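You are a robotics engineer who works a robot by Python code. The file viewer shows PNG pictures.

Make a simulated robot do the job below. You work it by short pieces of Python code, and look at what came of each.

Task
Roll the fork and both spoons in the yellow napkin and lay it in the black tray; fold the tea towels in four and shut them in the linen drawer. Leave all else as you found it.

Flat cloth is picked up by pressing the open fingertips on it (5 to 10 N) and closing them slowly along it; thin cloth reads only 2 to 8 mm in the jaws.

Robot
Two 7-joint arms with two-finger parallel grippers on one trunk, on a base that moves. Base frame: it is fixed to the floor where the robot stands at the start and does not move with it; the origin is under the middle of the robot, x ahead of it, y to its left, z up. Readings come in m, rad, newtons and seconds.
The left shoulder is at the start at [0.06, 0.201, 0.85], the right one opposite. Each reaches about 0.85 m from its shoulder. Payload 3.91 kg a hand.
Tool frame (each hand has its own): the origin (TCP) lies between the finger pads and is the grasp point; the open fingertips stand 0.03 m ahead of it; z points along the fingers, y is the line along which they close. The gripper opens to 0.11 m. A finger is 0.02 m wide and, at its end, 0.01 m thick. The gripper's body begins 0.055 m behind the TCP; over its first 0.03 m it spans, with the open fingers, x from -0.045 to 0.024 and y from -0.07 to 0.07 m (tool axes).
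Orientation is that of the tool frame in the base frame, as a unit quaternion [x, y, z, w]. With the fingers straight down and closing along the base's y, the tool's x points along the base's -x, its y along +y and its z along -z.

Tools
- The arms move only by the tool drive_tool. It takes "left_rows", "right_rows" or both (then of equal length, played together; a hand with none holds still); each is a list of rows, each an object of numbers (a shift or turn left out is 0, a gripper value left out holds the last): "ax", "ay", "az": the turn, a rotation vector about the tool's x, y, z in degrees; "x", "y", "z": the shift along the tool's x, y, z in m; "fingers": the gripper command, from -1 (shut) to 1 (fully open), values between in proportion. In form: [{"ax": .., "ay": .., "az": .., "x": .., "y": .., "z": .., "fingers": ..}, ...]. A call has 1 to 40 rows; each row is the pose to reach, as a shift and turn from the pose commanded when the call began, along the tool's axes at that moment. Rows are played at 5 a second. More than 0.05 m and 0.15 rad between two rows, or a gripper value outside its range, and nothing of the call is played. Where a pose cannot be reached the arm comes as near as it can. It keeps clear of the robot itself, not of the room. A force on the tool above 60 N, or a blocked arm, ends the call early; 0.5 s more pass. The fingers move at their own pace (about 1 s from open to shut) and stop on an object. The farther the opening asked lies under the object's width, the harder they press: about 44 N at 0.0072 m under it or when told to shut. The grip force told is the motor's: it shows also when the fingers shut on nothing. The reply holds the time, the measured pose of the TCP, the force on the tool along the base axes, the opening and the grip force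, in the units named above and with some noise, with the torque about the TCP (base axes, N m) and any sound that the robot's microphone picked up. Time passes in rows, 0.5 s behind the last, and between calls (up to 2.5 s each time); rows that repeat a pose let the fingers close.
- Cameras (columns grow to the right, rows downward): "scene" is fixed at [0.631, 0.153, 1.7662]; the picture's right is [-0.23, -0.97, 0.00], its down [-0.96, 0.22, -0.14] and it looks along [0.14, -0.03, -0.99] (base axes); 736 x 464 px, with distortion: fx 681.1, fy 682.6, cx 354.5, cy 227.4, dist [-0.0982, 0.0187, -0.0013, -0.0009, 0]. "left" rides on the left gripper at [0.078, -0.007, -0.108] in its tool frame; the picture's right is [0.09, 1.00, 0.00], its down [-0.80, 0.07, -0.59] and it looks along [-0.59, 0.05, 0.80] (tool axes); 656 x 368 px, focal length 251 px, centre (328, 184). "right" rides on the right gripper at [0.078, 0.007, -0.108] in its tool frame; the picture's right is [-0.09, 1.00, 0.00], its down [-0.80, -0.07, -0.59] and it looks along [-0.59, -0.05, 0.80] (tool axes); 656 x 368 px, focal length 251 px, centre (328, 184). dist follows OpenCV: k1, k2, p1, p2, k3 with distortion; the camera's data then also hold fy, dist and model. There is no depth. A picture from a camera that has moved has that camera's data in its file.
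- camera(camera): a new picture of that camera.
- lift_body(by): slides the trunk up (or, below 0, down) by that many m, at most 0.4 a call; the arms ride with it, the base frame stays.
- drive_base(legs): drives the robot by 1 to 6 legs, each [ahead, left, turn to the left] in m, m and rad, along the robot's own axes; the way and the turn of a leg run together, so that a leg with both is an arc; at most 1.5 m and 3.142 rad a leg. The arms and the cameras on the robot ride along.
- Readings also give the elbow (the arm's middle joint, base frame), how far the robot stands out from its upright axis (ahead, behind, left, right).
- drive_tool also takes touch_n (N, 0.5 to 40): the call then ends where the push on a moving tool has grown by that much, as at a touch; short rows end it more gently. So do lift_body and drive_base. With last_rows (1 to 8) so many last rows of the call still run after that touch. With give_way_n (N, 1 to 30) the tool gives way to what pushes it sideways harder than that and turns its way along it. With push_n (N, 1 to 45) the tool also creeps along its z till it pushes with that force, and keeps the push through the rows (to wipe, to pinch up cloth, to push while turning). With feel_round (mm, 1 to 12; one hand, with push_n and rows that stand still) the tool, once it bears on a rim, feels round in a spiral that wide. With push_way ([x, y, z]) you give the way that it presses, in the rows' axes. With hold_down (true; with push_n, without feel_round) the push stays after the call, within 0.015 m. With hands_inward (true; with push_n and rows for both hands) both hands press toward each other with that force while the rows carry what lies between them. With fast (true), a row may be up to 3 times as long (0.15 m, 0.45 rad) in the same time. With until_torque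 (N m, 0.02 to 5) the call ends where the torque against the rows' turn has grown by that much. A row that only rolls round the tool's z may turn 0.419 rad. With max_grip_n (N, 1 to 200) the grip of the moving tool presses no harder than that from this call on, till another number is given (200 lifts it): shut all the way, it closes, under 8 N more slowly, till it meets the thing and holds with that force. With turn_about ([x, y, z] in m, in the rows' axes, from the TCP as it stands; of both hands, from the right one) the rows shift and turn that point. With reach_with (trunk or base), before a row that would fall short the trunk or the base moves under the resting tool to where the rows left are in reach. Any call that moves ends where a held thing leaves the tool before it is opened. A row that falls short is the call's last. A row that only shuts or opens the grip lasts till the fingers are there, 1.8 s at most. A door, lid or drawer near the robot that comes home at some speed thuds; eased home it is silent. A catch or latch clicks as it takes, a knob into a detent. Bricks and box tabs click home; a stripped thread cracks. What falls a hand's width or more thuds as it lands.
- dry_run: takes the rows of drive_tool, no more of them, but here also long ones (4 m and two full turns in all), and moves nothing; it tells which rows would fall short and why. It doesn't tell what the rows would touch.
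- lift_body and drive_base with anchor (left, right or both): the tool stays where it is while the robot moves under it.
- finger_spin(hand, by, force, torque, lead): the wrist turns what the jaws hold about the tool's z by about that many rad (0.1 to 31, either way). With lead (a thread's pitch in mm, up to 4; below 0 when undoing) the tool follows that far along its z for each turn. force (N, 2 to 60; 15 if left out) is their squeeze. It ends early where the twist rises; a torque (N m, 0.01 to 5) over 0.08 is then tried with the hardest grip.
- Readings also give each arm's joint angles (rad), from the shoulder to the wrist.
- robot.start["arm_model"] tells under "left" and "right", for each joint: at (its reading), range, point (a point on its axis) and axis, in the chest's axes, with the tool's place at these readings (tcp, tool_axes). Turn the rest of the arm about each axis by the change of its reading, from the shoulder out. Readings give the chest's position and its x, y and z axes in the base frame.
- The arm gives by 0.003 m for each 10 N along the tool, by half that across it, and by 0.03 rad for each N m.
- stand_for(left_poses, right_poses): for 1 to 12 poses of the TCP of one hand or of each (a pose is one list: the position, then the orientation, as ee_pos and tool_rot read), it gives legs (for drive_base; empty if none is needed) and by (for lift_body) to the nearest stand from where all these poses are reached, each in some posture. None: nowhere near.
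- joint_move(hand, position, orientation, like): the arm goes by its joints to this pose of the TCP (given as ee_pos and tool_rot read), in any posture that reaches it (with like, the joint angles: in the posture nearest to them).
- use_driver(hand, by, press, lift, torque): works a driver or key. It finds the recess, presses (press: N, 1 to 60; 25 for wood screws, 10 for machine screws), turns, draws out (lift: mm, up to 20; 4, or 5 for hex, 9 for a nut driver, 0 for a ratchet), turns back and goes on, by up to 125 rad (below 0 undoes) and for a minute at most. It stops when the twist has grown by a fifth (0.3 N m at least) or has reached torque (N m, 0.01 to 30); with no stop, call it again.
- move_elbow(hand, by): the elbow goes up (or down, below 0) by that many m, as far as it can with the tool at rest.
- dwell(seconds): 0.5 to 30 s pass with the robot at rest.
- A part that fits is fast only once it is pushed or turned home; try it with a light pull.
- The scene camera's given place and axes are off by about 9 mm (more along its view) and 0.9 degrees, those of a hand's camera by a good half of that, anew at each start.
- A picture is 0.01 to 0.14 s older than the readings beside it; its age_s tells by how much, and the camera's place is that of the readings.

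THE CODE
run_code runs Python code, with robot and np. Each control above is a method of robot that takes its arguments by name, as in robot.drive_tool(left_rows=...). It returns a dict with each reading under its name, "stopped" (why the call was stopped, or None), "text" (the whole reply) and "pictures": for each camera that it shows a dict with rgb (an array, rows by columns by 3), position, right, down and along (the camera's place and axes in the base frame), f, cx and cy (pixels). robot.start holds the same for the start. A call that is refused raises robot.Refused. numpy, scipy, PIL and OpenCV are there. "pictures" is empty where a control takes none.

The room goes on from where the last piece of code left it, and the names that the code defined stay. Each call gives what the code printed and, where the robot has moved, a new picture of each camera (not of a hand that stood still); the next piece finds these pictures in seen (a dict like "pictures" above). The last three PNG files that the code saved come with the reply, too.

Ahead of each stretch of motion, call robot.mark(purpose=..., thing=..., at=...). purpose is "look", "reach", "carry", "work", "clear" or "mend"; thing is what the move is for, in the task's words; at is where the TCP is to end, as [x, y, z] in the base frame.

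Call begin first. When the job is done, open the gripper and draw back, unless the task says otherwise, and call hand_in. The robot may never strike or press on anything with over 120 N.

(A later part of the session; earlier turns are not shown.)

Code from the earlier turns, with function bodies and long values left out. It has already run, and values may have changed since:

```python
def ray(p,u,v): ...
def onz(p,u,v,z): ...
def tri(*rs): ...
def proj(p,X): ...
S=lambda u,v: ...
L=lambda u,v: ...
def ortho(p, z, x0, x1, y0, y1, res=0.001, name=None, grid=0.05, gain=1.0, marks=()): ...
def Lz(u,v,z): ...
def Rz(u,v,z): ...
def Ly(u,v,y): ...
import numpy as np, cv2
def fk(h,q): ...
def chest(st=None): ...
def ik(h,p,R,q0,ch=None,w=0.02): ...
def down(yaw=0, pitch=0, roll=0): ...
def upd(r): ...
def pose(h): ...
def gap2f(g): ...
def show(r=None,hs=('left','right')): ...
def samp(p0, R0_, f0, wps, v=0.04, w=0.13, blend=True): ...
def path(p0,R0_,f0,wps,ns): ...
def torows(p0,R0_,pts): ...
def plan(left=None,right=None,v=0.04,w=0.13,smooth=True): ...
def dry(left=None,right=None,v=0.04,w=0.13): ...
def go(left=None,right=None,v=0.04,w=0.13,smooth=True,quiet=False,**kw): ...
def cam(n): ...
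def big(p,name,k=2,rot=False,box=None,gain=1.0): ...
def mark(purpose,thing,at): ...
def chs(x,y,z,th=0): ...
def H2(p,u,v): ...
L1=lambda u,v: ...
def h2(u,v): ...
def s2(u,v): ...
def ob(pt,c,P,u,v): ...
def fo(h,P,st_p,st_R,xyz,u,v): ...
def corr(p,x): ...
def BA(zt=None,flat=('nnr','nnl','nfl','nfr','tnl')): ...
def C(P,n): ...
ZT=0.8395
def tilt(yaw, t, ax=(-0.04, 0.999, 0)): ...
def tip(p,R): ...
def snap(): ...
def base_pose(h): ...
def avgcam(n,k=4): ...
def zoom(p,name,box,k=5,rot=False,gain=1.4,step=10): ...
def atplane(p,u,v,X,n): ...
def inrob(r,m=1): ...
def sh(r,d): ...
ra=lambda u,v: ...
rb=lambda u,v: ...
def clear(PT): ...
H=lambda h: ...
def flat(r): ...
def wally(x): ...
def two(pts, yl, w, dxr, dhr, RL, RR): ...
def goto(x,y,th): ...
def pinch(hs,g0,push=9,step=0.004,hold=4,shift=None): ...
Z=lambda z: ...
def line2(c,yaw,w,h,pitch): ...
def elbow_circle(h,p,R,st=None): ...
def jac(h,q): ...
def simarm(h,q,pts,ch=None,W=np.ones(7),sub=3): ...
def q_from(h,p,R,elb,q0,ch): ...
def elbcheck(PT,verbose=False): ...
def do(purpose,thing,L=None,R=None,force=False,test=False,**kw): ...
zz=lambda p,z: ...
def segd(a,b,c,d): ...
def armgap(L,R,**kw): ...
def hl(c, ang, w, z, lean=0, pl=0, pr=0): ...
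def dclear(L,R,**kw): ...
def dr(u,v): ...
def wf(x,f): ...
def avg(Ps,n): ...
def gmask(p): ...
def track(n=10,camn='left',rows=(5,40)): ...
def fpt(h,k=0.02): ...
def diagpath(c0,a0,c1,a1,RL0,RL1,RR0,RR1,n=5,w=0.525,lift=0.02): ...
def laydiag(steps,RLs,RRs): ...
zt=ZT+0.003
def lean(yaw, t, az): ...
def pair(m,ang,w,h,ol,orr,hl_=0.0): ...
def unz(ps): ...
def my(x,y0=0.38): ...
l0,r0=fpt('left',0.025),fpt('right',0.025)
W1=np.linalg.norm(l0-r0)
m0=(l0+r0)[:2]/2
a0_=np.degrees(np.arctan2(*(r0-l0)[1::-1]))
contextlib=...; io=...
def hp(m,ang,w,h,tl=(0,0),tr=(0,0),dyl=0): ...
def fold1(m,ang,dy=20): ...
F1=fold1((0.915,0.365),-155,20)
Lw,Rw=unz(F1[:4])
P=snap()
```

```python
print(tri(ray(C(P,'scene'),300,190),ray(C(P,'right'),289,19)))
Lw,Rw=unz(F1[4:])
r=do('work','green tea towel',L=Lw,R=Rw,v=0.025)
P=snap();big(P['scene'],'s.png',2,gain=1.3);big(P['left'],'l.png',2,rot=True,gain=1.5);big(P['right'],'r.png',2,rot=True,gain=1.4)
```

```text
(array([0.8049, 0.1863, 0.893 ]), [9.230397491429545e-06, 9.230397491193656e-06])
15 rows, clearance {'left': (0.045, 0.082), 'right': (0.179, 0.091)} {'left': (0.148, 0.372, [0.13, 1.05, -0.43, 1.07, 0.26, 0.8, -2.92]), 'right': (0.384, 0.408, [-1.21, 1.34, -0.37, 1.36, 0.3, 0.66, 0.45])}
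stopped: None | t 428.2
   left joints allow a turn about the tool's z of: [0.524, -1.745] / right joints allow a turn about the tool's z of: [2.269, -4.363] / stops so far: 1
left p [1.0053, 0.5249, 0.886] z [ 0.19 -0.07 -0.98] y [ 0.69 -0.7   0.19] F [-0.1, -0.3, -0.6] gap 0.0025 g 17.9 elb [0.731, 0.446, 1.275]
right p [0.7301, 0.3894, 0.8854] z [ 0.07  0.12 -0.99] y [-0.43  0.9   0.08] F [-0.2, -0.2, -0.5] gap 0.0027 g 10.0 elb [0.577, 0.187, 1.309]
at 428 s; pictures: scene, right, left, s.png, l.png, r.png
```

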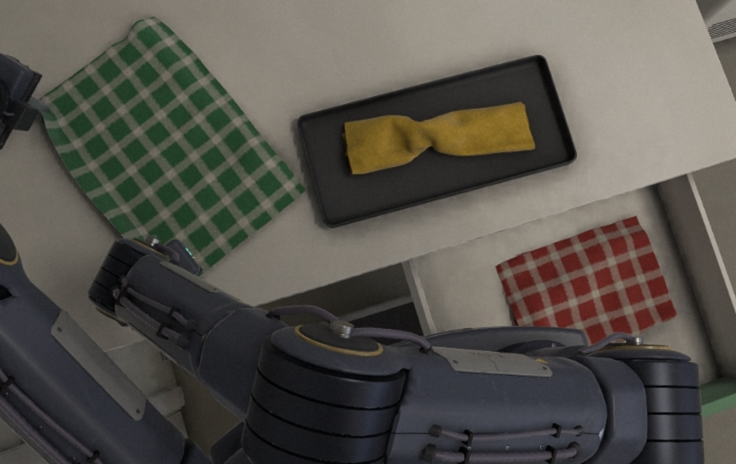

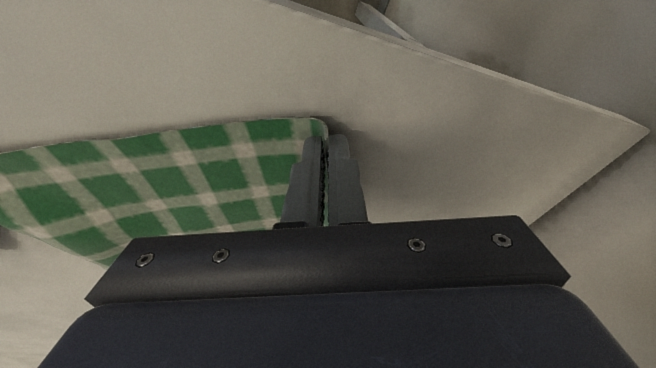

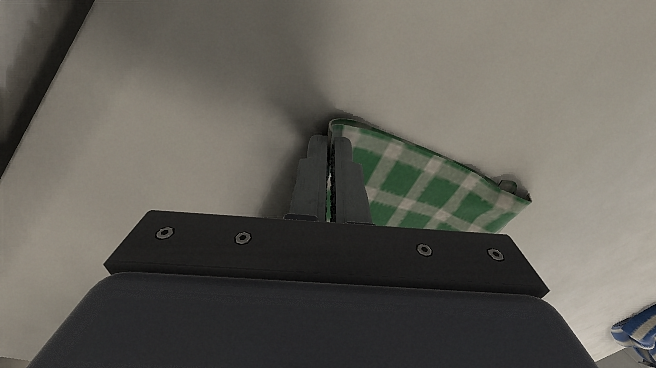

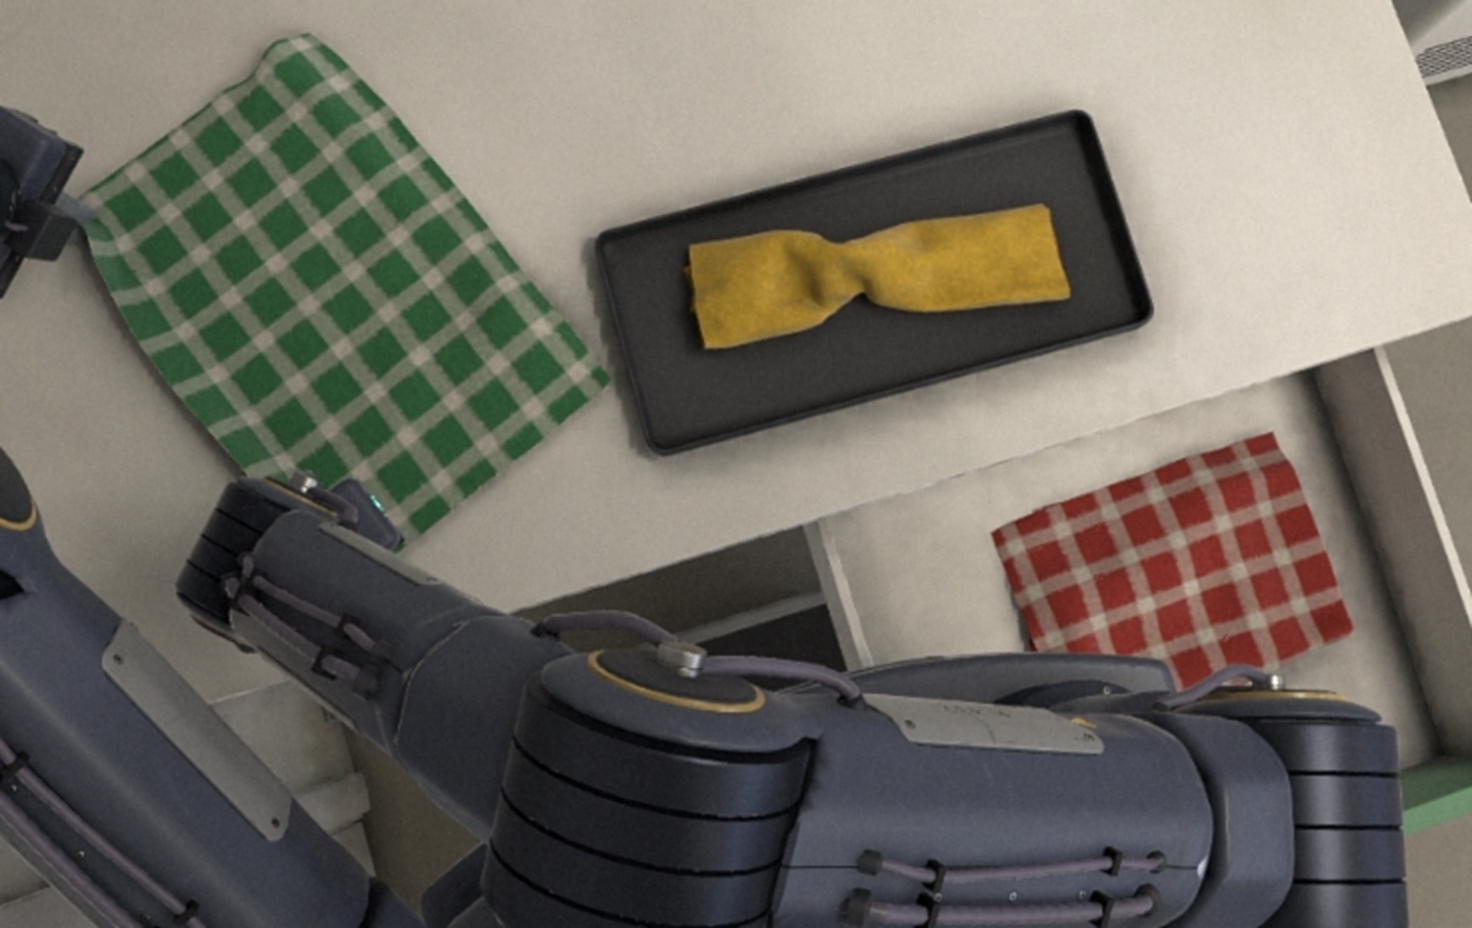

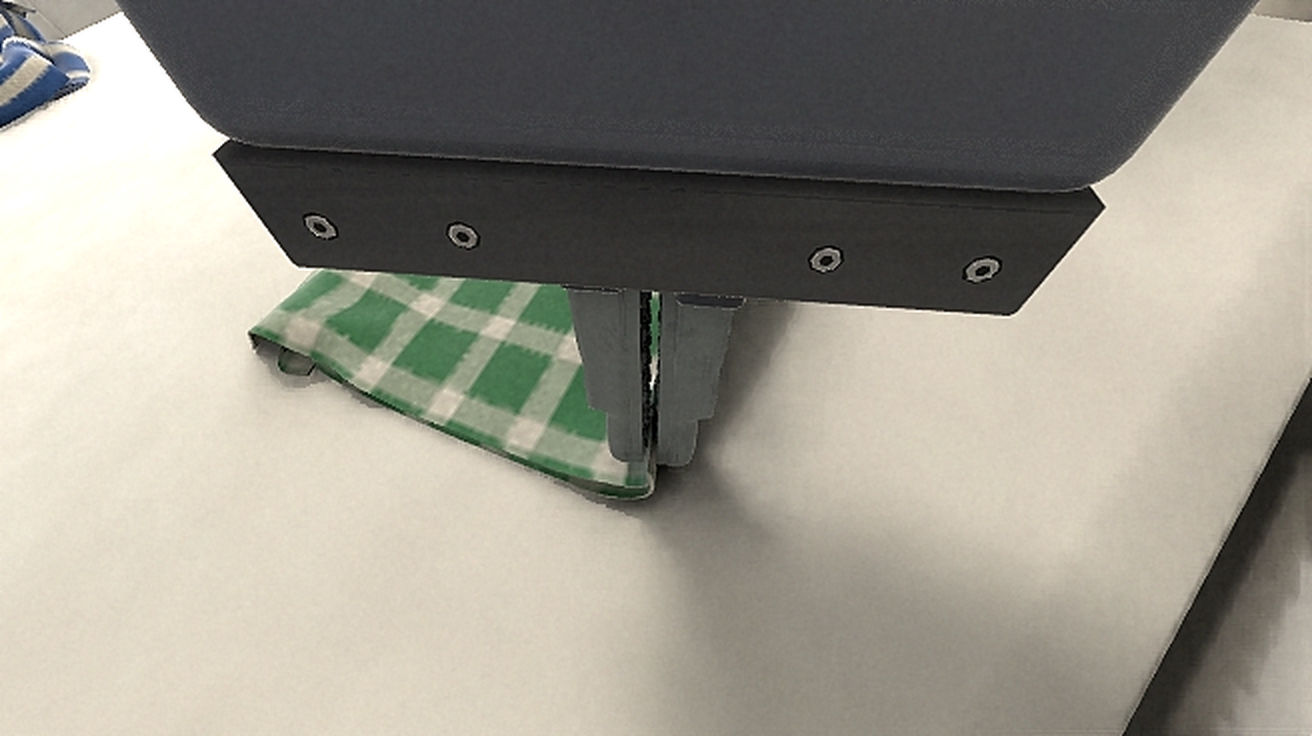

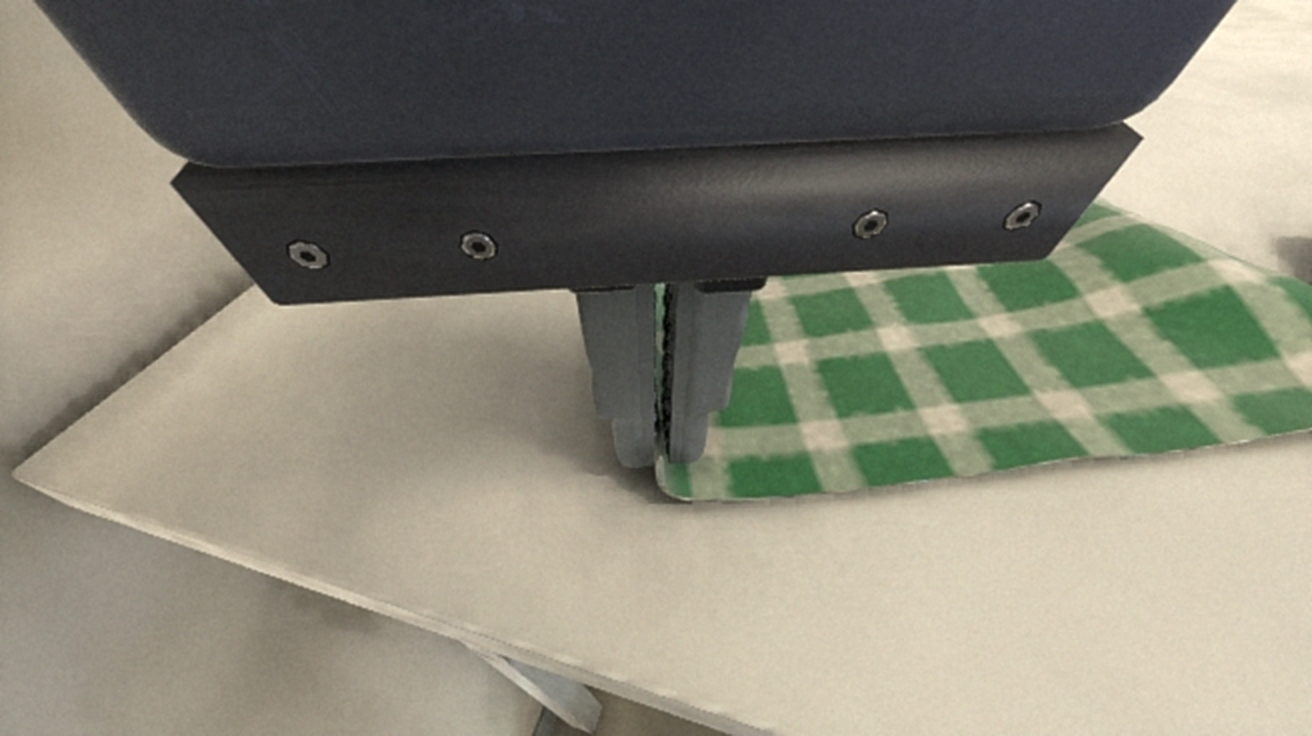

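```python
Ps=[snap() for i in range(4)];cs=avg(Ps,'scene');cl=avg(Ps,'left');cr=avg(Ps,'right')
zoom(cl,'l.png',(440,150,550,240),9,rot=True,gain=1.7)
ortho(cs,zt+0.003,0.68,1.16,0.16,0.58,0.00045,'o.png',gain=1.7)
zoom(cr,'r.png',(0,130,160,280),6,rot=True,gain=1.6)
```

```text
at 428 s; pictures: l.png, o.png, r.png
```

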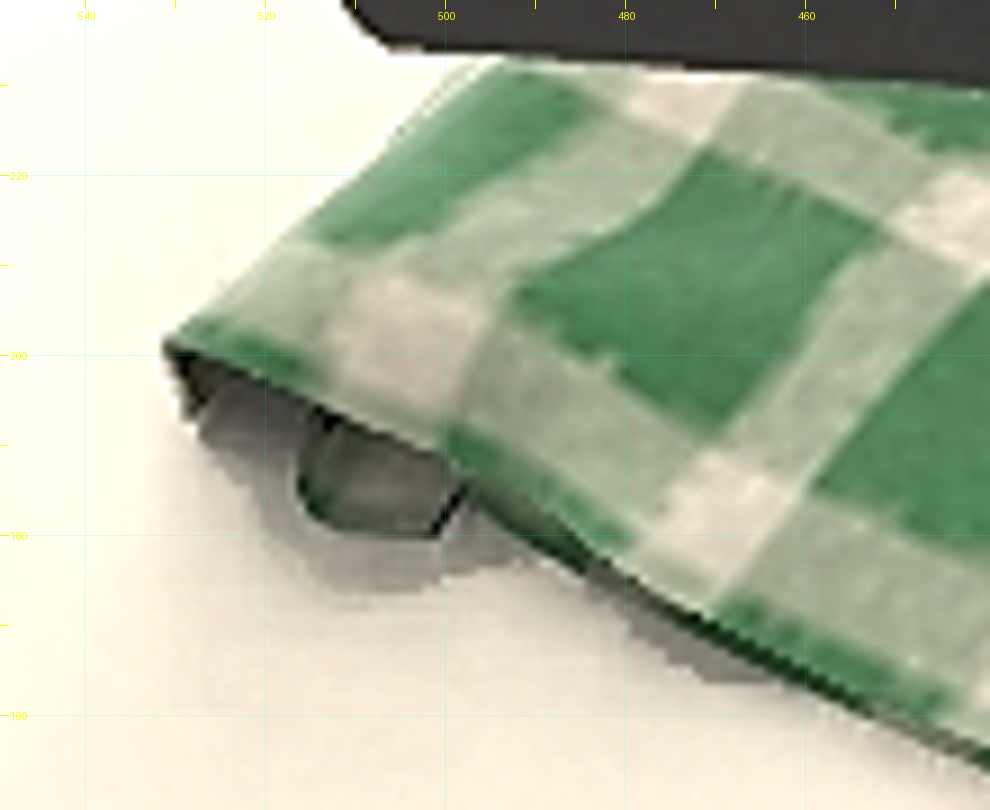

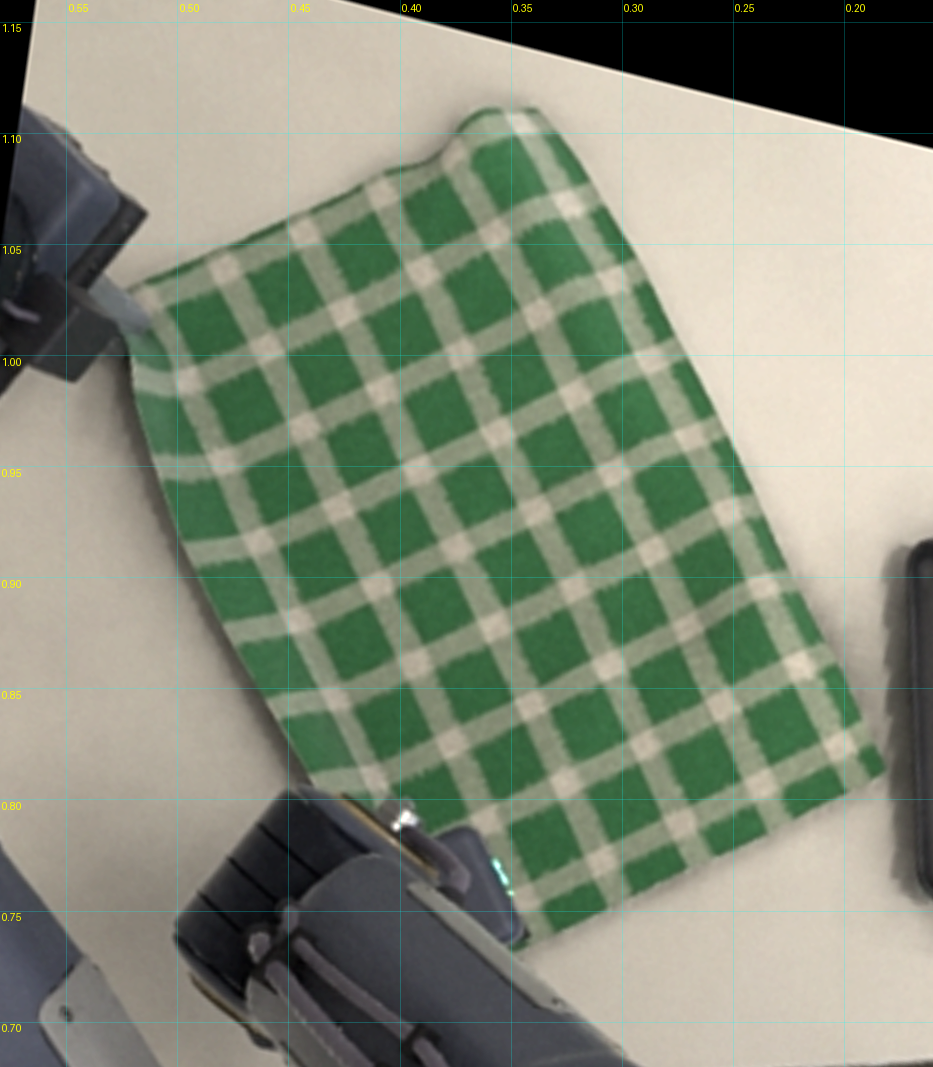

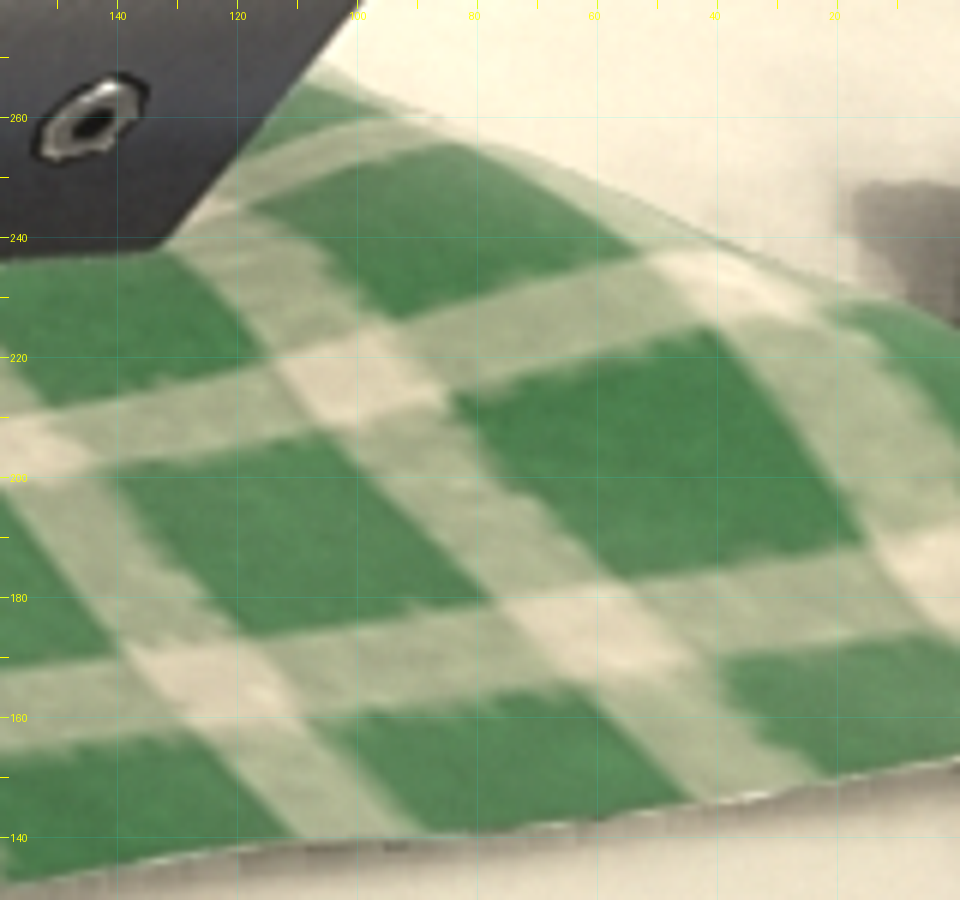

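```python
ang=-155;g_=np.array([np.sin(np.radians(ang)),-np.cos(np.radians(ang))]);s=np.array([0.915,0.365])-0.118*g_
Lw,Rw=unz([hp(s+0.245*g_+[0.005,0],ang,W1-0.002,0.02,(11,0),(9,60),21),hp(s+0.275*g_+[0.012,0],ang,W1-0.002,0.018,(12,30),(10,60),24)])
print(armgap(Lw,Rw))
r=do('mend','green tea towel',L=Lw,R=Rw,v=0.02)
Ps=[snap() for i in range(4)];cs=avg(Ps,'scene');cl=avg(Ps,'left');cr=avg(Ps,'right')
zoom(cl,'l.png',(440,150,560,250),8,rot=True,gain=1.7)
ortho(cs,zt+0.003,0.68,1.16,0.16,0.60,0.00045,'o.png',gain=1.7)
```

```text
[0.181 0.173]
4 rows, clearance {'left': (0.015, 0.081), 'right': (0.131, 0.084)} {'left': (0.135, 0.372, [0.13, 1.05, -0.47, 1.09, 0.08, 0.71, -2.75]), 'right': (0.363, 0.384, [-1.26, 1.43, -0.38, 1.2, 0.32, 0.7, 0.52])}
stopped: None | t 431.1
   left joints allow a turn about the tool's z of: [0.698, -1.571] / right joints allow a turn about the tool's z of: [1.571, -4.189] / stops so far: 1
left p [0.9955, 0.5692, 0.8821] z [ 0.18  0.11 -0.98] y [ 0.75 -0.66  0.07] F [-0.5, -0.7, -0.4] gap 0.0025 g 18.4 elb [0.709, 0.492, 1.267]
right p [0.719, 0.4379, 0.8824] z [ 0.09  0.15 -0.99] y [-0.43  0.9   0.1 ] F [0.1, -0.1, -0.7] gap 0.0027 g 10.7 elb [0.563, 0.206, 1.284]
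at 431 s; pictures: scene, right, left, l.png, o.png
```

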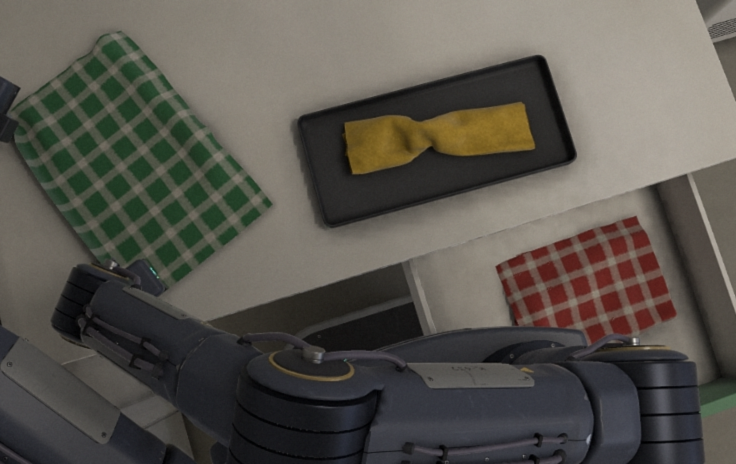

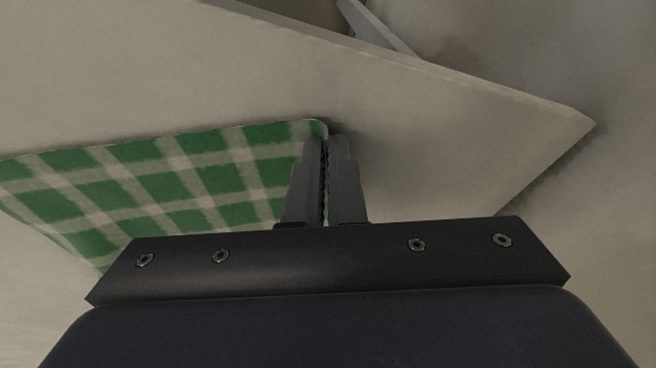

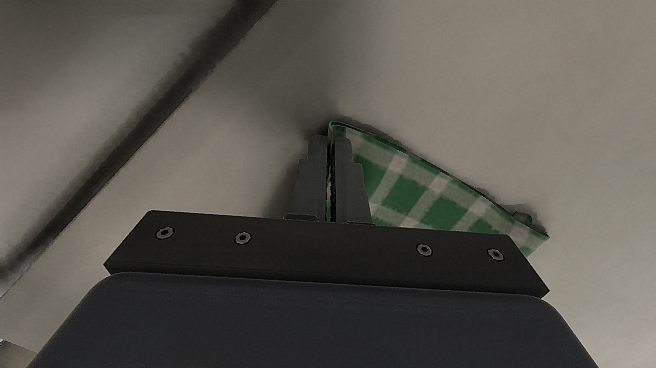

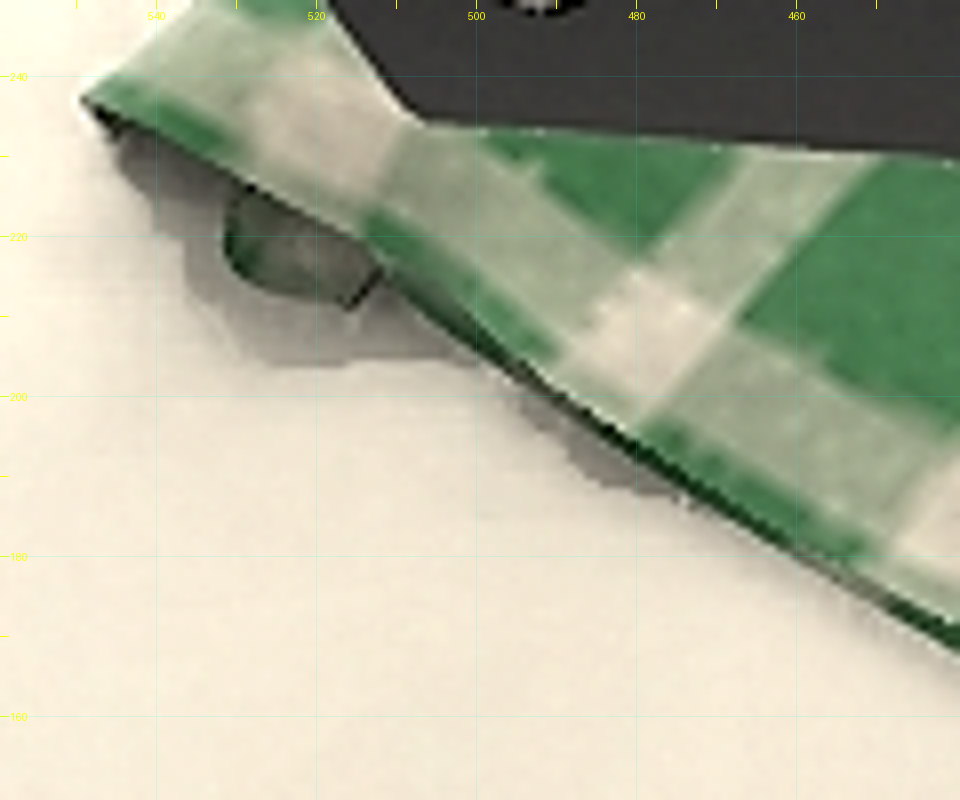

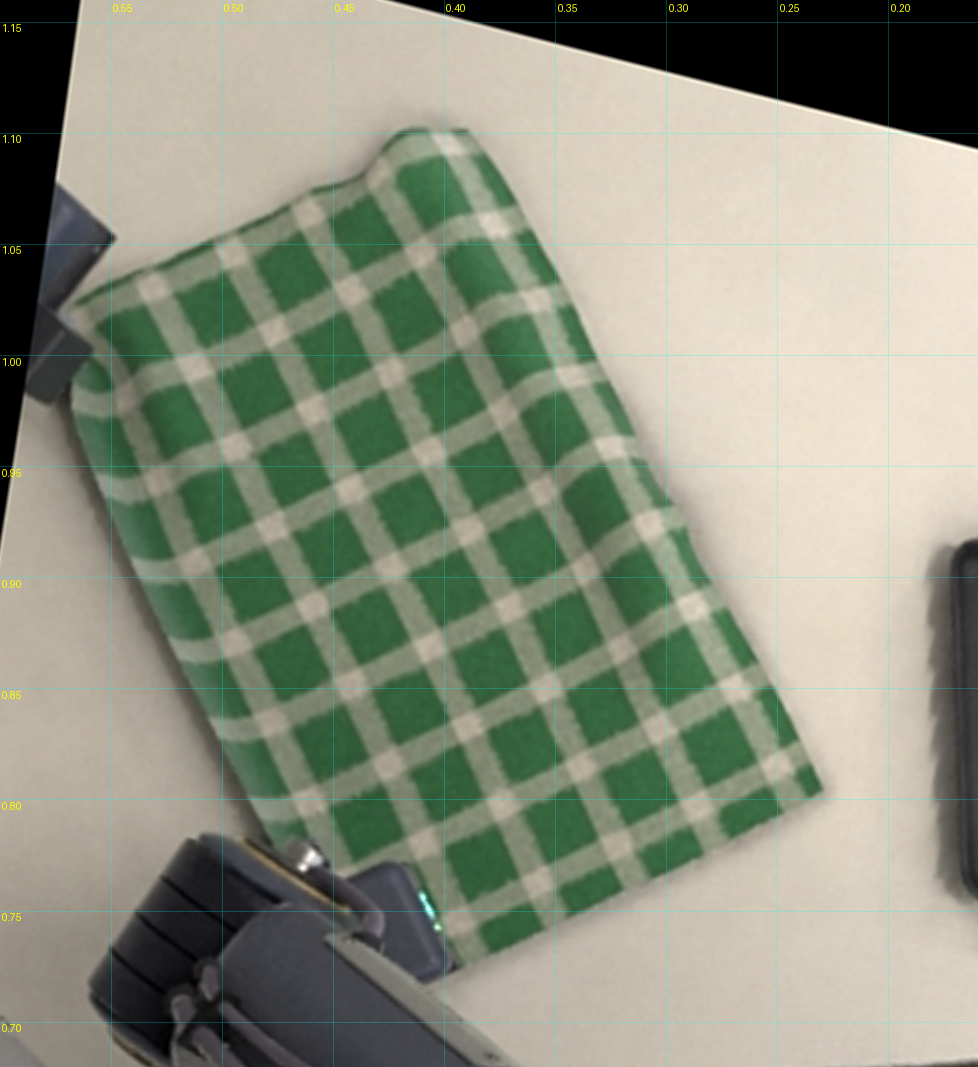

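```python
w=W1-0.002
ups=[hp(s+0.17*g_+[0.006,0],ang,w,0.125,(14,-10),(12,70),16),hp(s+0.06*g_,ang,w,0.24,(20,-20),(15,70),10),hp(s-0.01*g_,ang,w,0.268,(22,-20),(15,70),6)]
Lw,Rw=unz(ups);print(armgap(Lw,Rw))
r=do('mend','green tea towel',L=Lw,R=Rw,v=0.03)
upd(robot.dwell(seconds=3))
Ps=[snap() for i in range(1)];cs=avg(Ps,'scene');cl=avg(Ps,'left');cr=avg(Ps,'right')
zoom(cl,'l.png',(220,60,360,230),6,rot=True,gain=1.7);zoom(cs,'s.png',(110,0,330,220),5,gain=1.7);zoom(cr,'r.png',(250,0,360,150),6,rot=True,gain=1.5)
```

```text
[0.183 0.185 0.19  0.197 0.204 0.213 0.222 0.23  0.235 0.237]
14 rows, clearance {'left': (0.033, 0.101), 'right': (0.152, 0.105)} {'left': (0.09, 0.376, [-0.07, 0.93, 0.2, 0.74, -0.43, 1.18, -2.46]), 'right': (0.378, 0.407, [-1.0, 0.54, -0.53, 1.67, 0.14, 0.96, 0.08])}
stopped: None | t 434.8
   left joints allow a turn about the tool's z of: [0.524, -5.76] / right joints allow a turn about the tool's z of: [3.665, -4.014] / stops so far: 1
left p [1.1011, 0.3164, 1.1306] z [ 0.35 -0.13 -0.93] y [ 0.47 -0.83  0.29] F [-0.1, -0.7, -1.0] gap 0.0025 g 17.9 elb [0.718, 0.392, 1.325]
right p [0.8263, 0.1769, 1.131] z [ 0.09  0.24 -0.97] y [-0.43  0.88  0.18] F [-0.5, -0.2, -1.3] gap 0.0027 g 9.8 elb [0.568, -0.036, 1.452]
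at 438 s; pictures: scene, right, left, l.png, s.png, r.png
```

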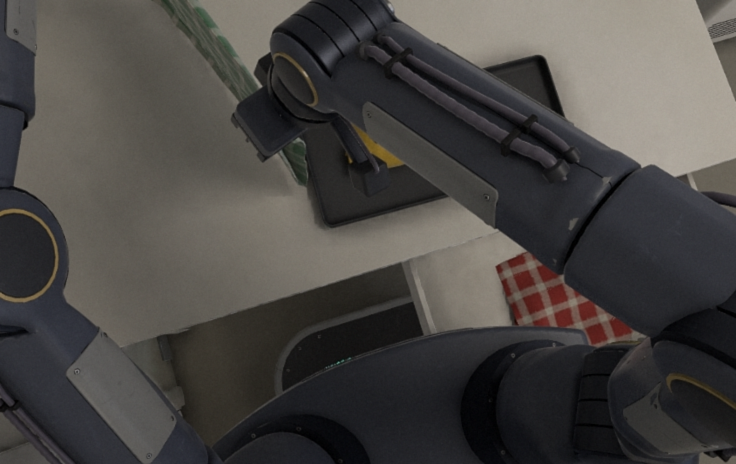

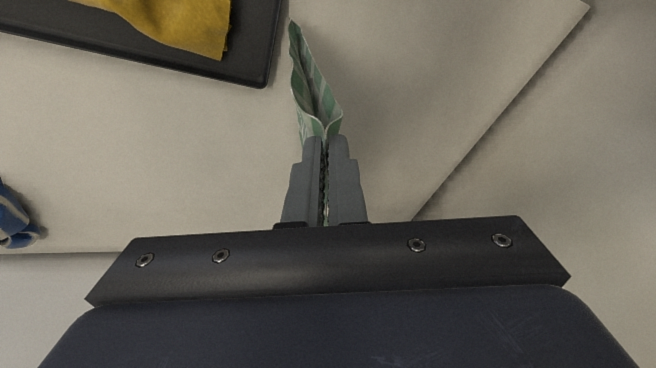

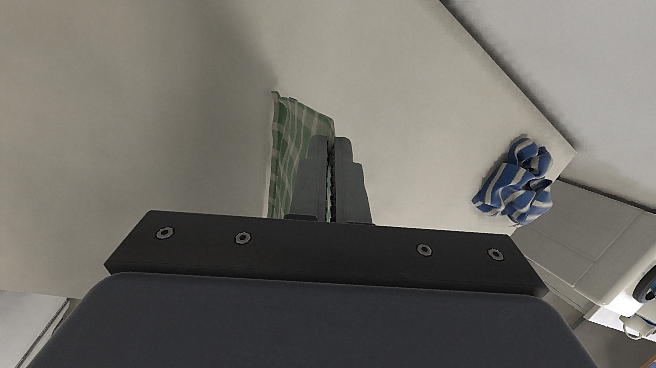

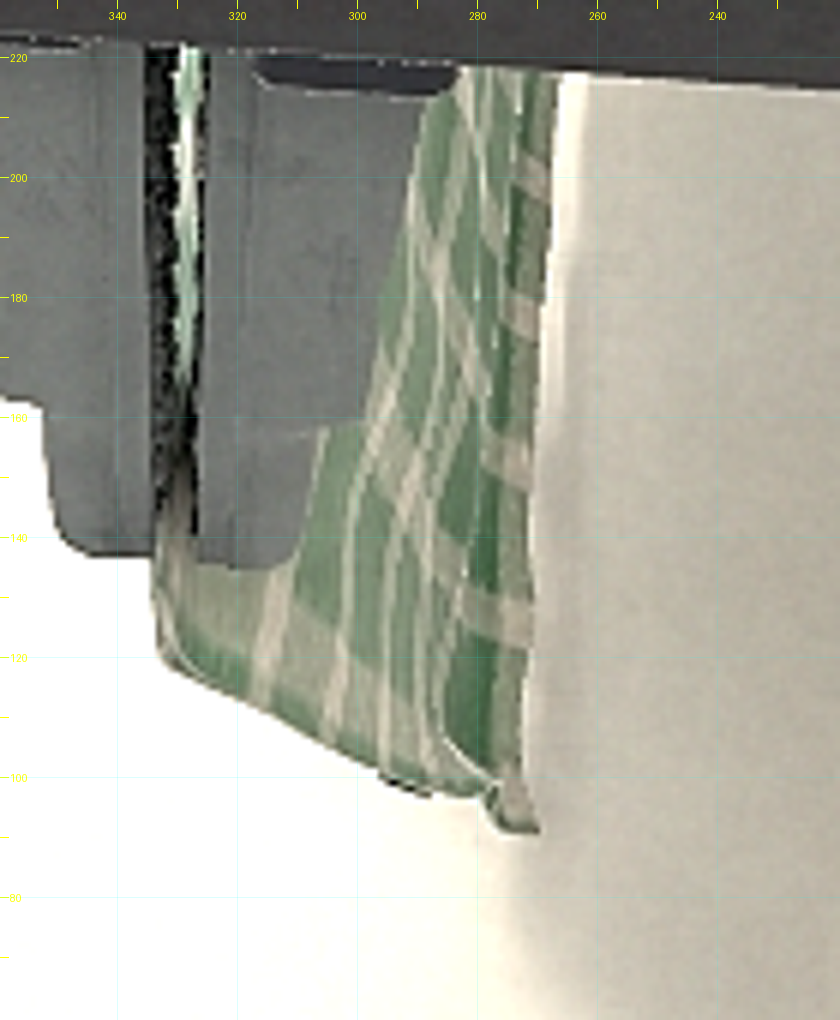

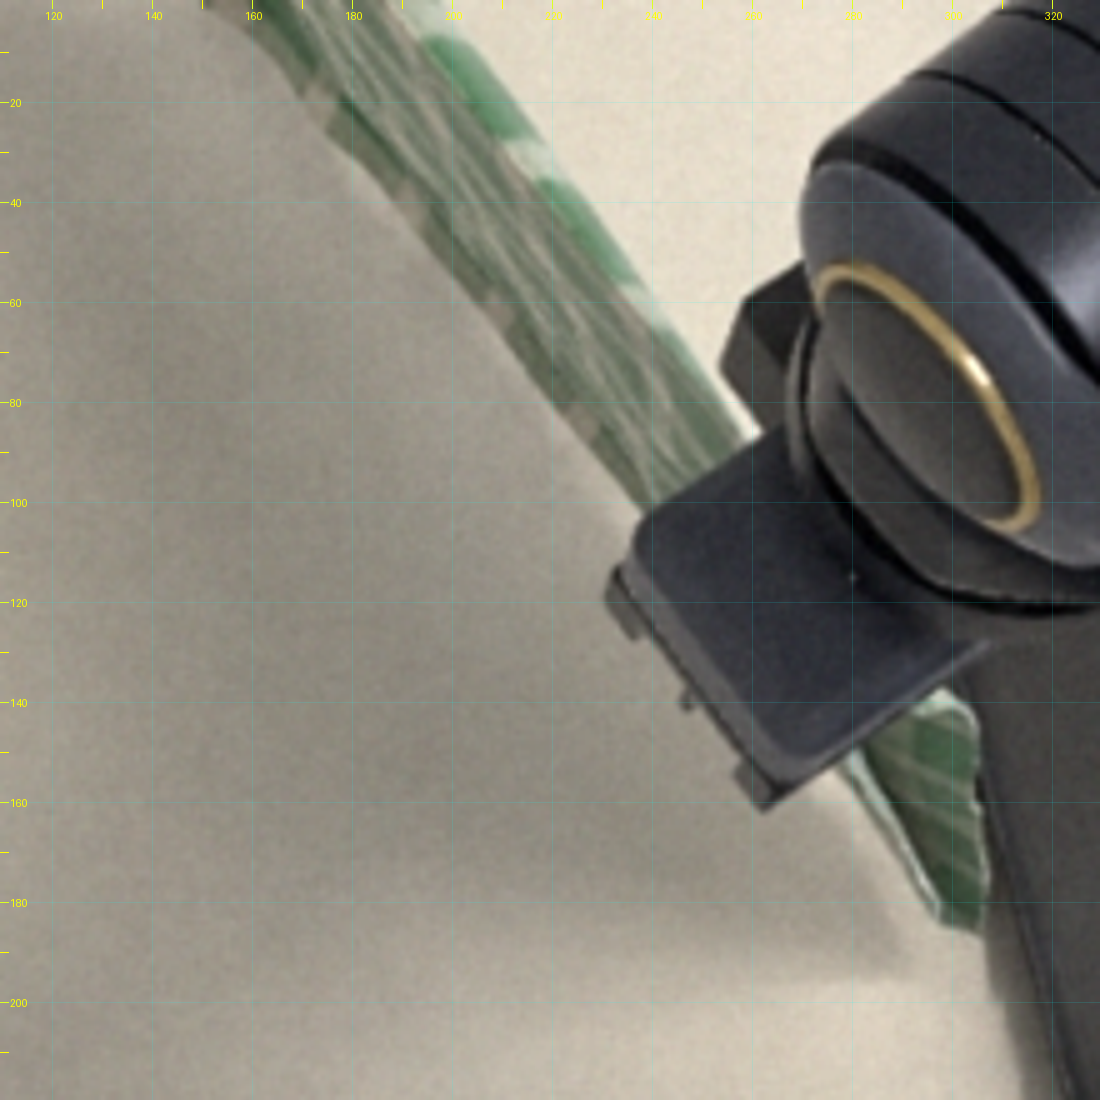

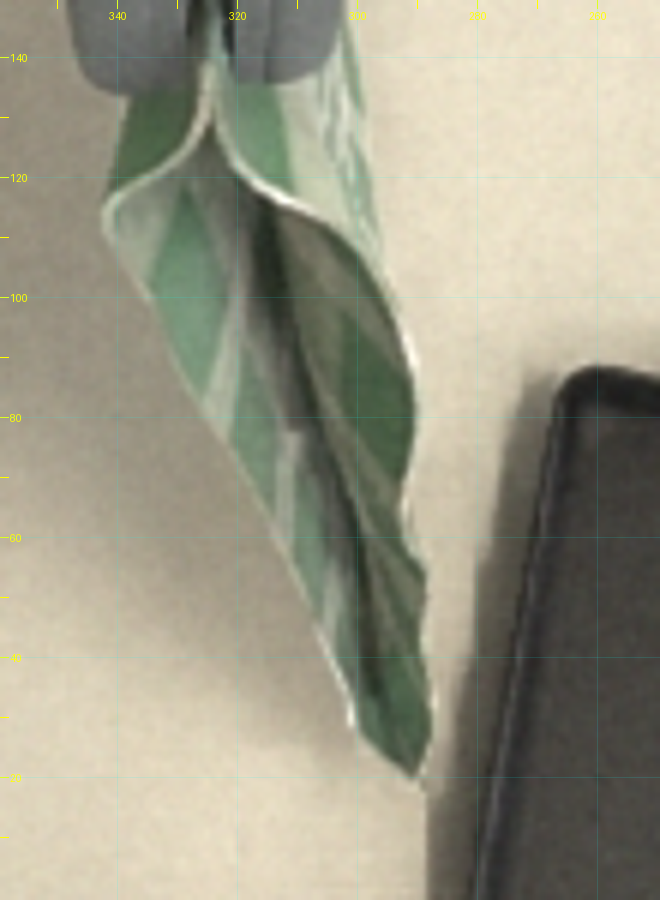

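```python
def quiet(*a,**k):
    f=io.StringIO()
    with contextlib.redirect_stdout(f): do(*a,test=True,**k)
    print(f.getvalue().split('NOT RUN')[1].strip())
ang=-155;m=np.array([0.908,0.378])
go_=[hp(m+0.02*g_,ang,w,0.275,(16,0),(32,75),10),hp(m+0.15*g_,ang,w,0.262,(18,45),(50,75),18)]
lay_=[hp(m+0.095*g_,ang,w,0.222,(16,30),(42,72),15),hp(m+0.035*g_,ang,w,0.17,(16,10),(30,70),12),hp(m-0.04*g_,ang,w,0.095,(16,0),(14,65),8),hp(m-0.112*g_,ang,w,0.02,(18,10),(8,100),5)]
Lw,Rw=unz(go_+lay_)
do('mend','green tea towel',L=Lw,R=Rw,test=True,v=0.03);print(armgap(Lw,Rw,v=0.03));print(Lw[1][0],Rw[1][0],Lw[-1][0],Rw[-1][0])
```

```text
left
[[ 0.71  0.4   1.33 -0.03  0.89  0.21  0.79 -0.44  1.19 -2.46]
 [ 0.69  0.42  1.35  0.03  0.81  0.19  0.87 -0.44  1.19 -2.5 ]
 [ 0.67  0.44  1.35  0.1   0.74  0.18  0.93 -0.45  1.21 -2.54]
 [ 0.66  0.45  1.36  0.15  0.69  0.15  0.98 -0.47  1.2  -2.56]
 [ 0.64  0.46  1.37  0.19  0.64  0.1   1.04 -0.52  1.17 -2.55]
 [ 0.64  0.46  1.37  0.2   0.62  0.05  1.08 -0.57  1.14 -2.51]
 [ 0.65  0.47  1.37  0.21  0.65  0.07  1.11 -0.55  1.09 -2.51]
 [ 0.66  0.46  1.35  0.2   0.71  0.09  1.13 -0.53  1.02 -2.5 ]
 [ 0.68  0.46  1.34  0.19  0.78  0.12  1.15 -0.52  0.94 -2.48]
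 [ 0.7   0.45  1.32  0.16  0.87  0.12  1.14 -0.53  0.88 -2.45]
 [ 0.72  0.44  1.3   0.13  0.97  0.12  1.1  -0.54  0.83 -2.44]
 [ 0.75  0.41  1.27  0.06  1.08  0.07  1.06 -0.59  0.77 -2.37]
 [ 0.77  0.38  1.24 -0.    1.2   0.03  0.98 -0.63  0.73 -2.3 ]]
right
[[ 0.57 -0.03  1.45 -1.05  0.55 -0.52  1.69  0.19  0.91  0.1 ]
 [ 0.56 -0.02  1.45 -1.1   0.56 -0.47  1.71  0.26  0.8   0.15]
 [ 0.56 -0.01  1.45 -1.15  0.59 -0.42  1.72  0.32  0.68  0.19]
 [ 0.55  0.    1.45 -1.17  0.63 -0.35  1.74  0.4   0.52  0.2 ]
 [ 0.56  0.02  1.44 -1.17  0.69 -0.24  1.75  0.49  0.32  0.17]
 [ 0.58  0.03  1.43 -1.09  0.75 -0.06  1.77  0.55  0.09  0.11]
 [ 0.57  0.04  1.43 -1.14  0.75 -0.16  1.79  0.53  0.16  0.12]
 [ 0.57  0.04  1.43 -1.13  0.77 -0.24  1.81  0.49  0.24  0.12]
 [ 0.58  0.05  1.42 -1.12  0.81 -0.32  1.81  0.44  0.34  0.12]
 [ 0.59  0.07  1.41 -1.1   0.88 -0.37  1.79  0.4   0.43  0.11]
 [ 0.61  0.09  1.39 -1.07  0.97 -0.43  1.75  0.36  0.51  0.11]
 [ 0.64  0.09  1.37 -0.93  1.03 -0.39  1.74  0.35  0.52  0.02]
 [ 0.68  0.08  1.35 -0.81  1.1  -0.38  1.7   0.33  0.54 -0.06]]
NOT RUN 25 rows: every row is in reach {'left': (0.035, 0.074), 'right': (0.205, 0.087)} {'left': (0.109, 0.344, [-0.0, 1.2, 0.03, 0.98, -0.63, 0.73, -2.3]), 'right': (0.483, 0.448, [-0.81, 1.1, -0.38, 1.7, 0.33, 0.54, -0.06])}
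[0.238 0.238 0.237 0.235 0.231 0.228 0.225 0.223 0.221 0.219 0.223 0.226
 0.234 0.241 0.245 0.248 0.249 0.246 0.241 0.234 0.227 0.224 0.219 0.212
 0.205]
[0.979  0.5737 1.1253] [0.6997 0.4302 1.1176] [1.0876 0.3404 0.8833] [0.816  0.2078 0.8843]
at 438 s; pictures: scene
```

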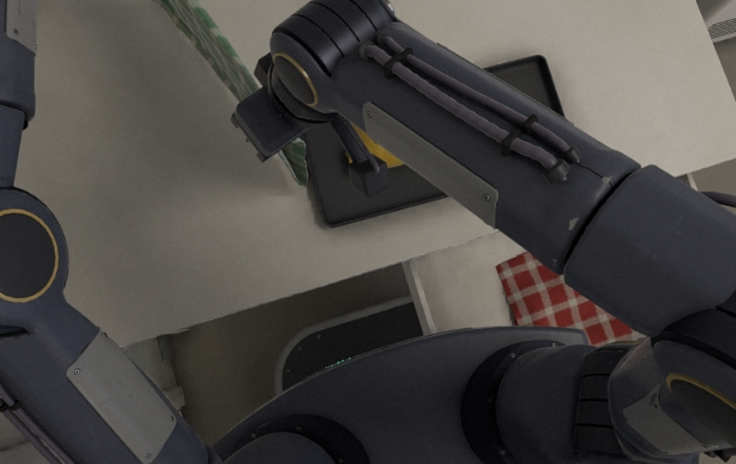

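```python
Lw,Rw=unz(go_)
r=do('mend','green tea towel',L=Lw,R=Rw,v=0.03)
upd(robot.dwell(seconds=2))
Lw,Rw=unz(lay_)
r=do('work','green tea towel',L=Lw,R=Rw,v=0.025)
Ps=[snap() for i in range(3)];cs=avg(Ps,'scene');cl=avg(Ps,'left');cr=avg(Ps,'right')
big(cl,'l.png',2,rot=True,gain=1.6);big(cr,'r.png',2,rot=True,gain=1.5)
ortho(cs,zt+0.003,0.68,1.16,0.16,0.60,0.00045,'o.png',gain=1.7)
```

```text
11 rows, clearance {'left': (0.025, 0.314), 'right': (0.195, 0.259)} {'left': (0.107, 0.432, [0.22, 0.61, 0.05, 1.08, -0.57, 1.14, -2.53]), 'right': (0.532, 0.531, [-1.13, 0.76, -0.09, 1.74, 0.55, 0.1, 0.14])}
stopped: None | t 440.8
   left joints allow a turn about the tool's z of: [0.524, -5.76] / right joints allow a turn about the tool's z of: [3.491, -4.887] / stops so far: 1
left p [0.9798, 0.576, 1.1259] z [ 0.22  0.22 -0.95] y [ 0.68 -0.74 -0.01] F [-1.6, -1.4, -0.7] gap 0.0025 g 18.3 elb [0.631, 0.469, 1.375]
right p [0.7, 0.4316, 1.1171] z [ 0.2   0.74 -0.65] y [-0.49  0.65  0.58] F [-1.1, -0.3, -3.1] gap 0.0027 g 10.9 elb [0.569, 0.04, 1.431]
17 rows, clearance {'left': (0.038, 0.074), 'right': (0.207, 0.087)} {'left': (0.107, 0.343, [-0.0, 1.2, 0.04, 0.98, -0.63, 0.73, -2.3]), 'right': (0.483, 0.449, [-0.8, 1.1, -0.37, 1.7, 0.32, 0.54, -0.05])}
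stopped: None | t 447.1
   left joints allow a turn about the tool's z of: [0.873, -5.411] / right joints allow a turn about the tool's z of: [3.665, -4.014] / stops so far: 1
left p [1.0887, 0.3412, 0.8827] z [ 0.3   0.06 -0.95] y [ 0.49 -0.87  0.11] F [-0.4, -0.5, 0.5] gap 0.0027 g 18.6 elb [0.764, 0.383, 1.244]
right p [0.816, 0.2084, 0.8838] z [-0.02  0.14 -0.99] y [-0.42  0.9   0.13] F [0.0, -0.3, 0.0] gap 0.0027 g 10.8 elb [0.677, 0.083, 1.349]
at 447 s; pictures: scene, right, left, l.png, r.png, o.png
```

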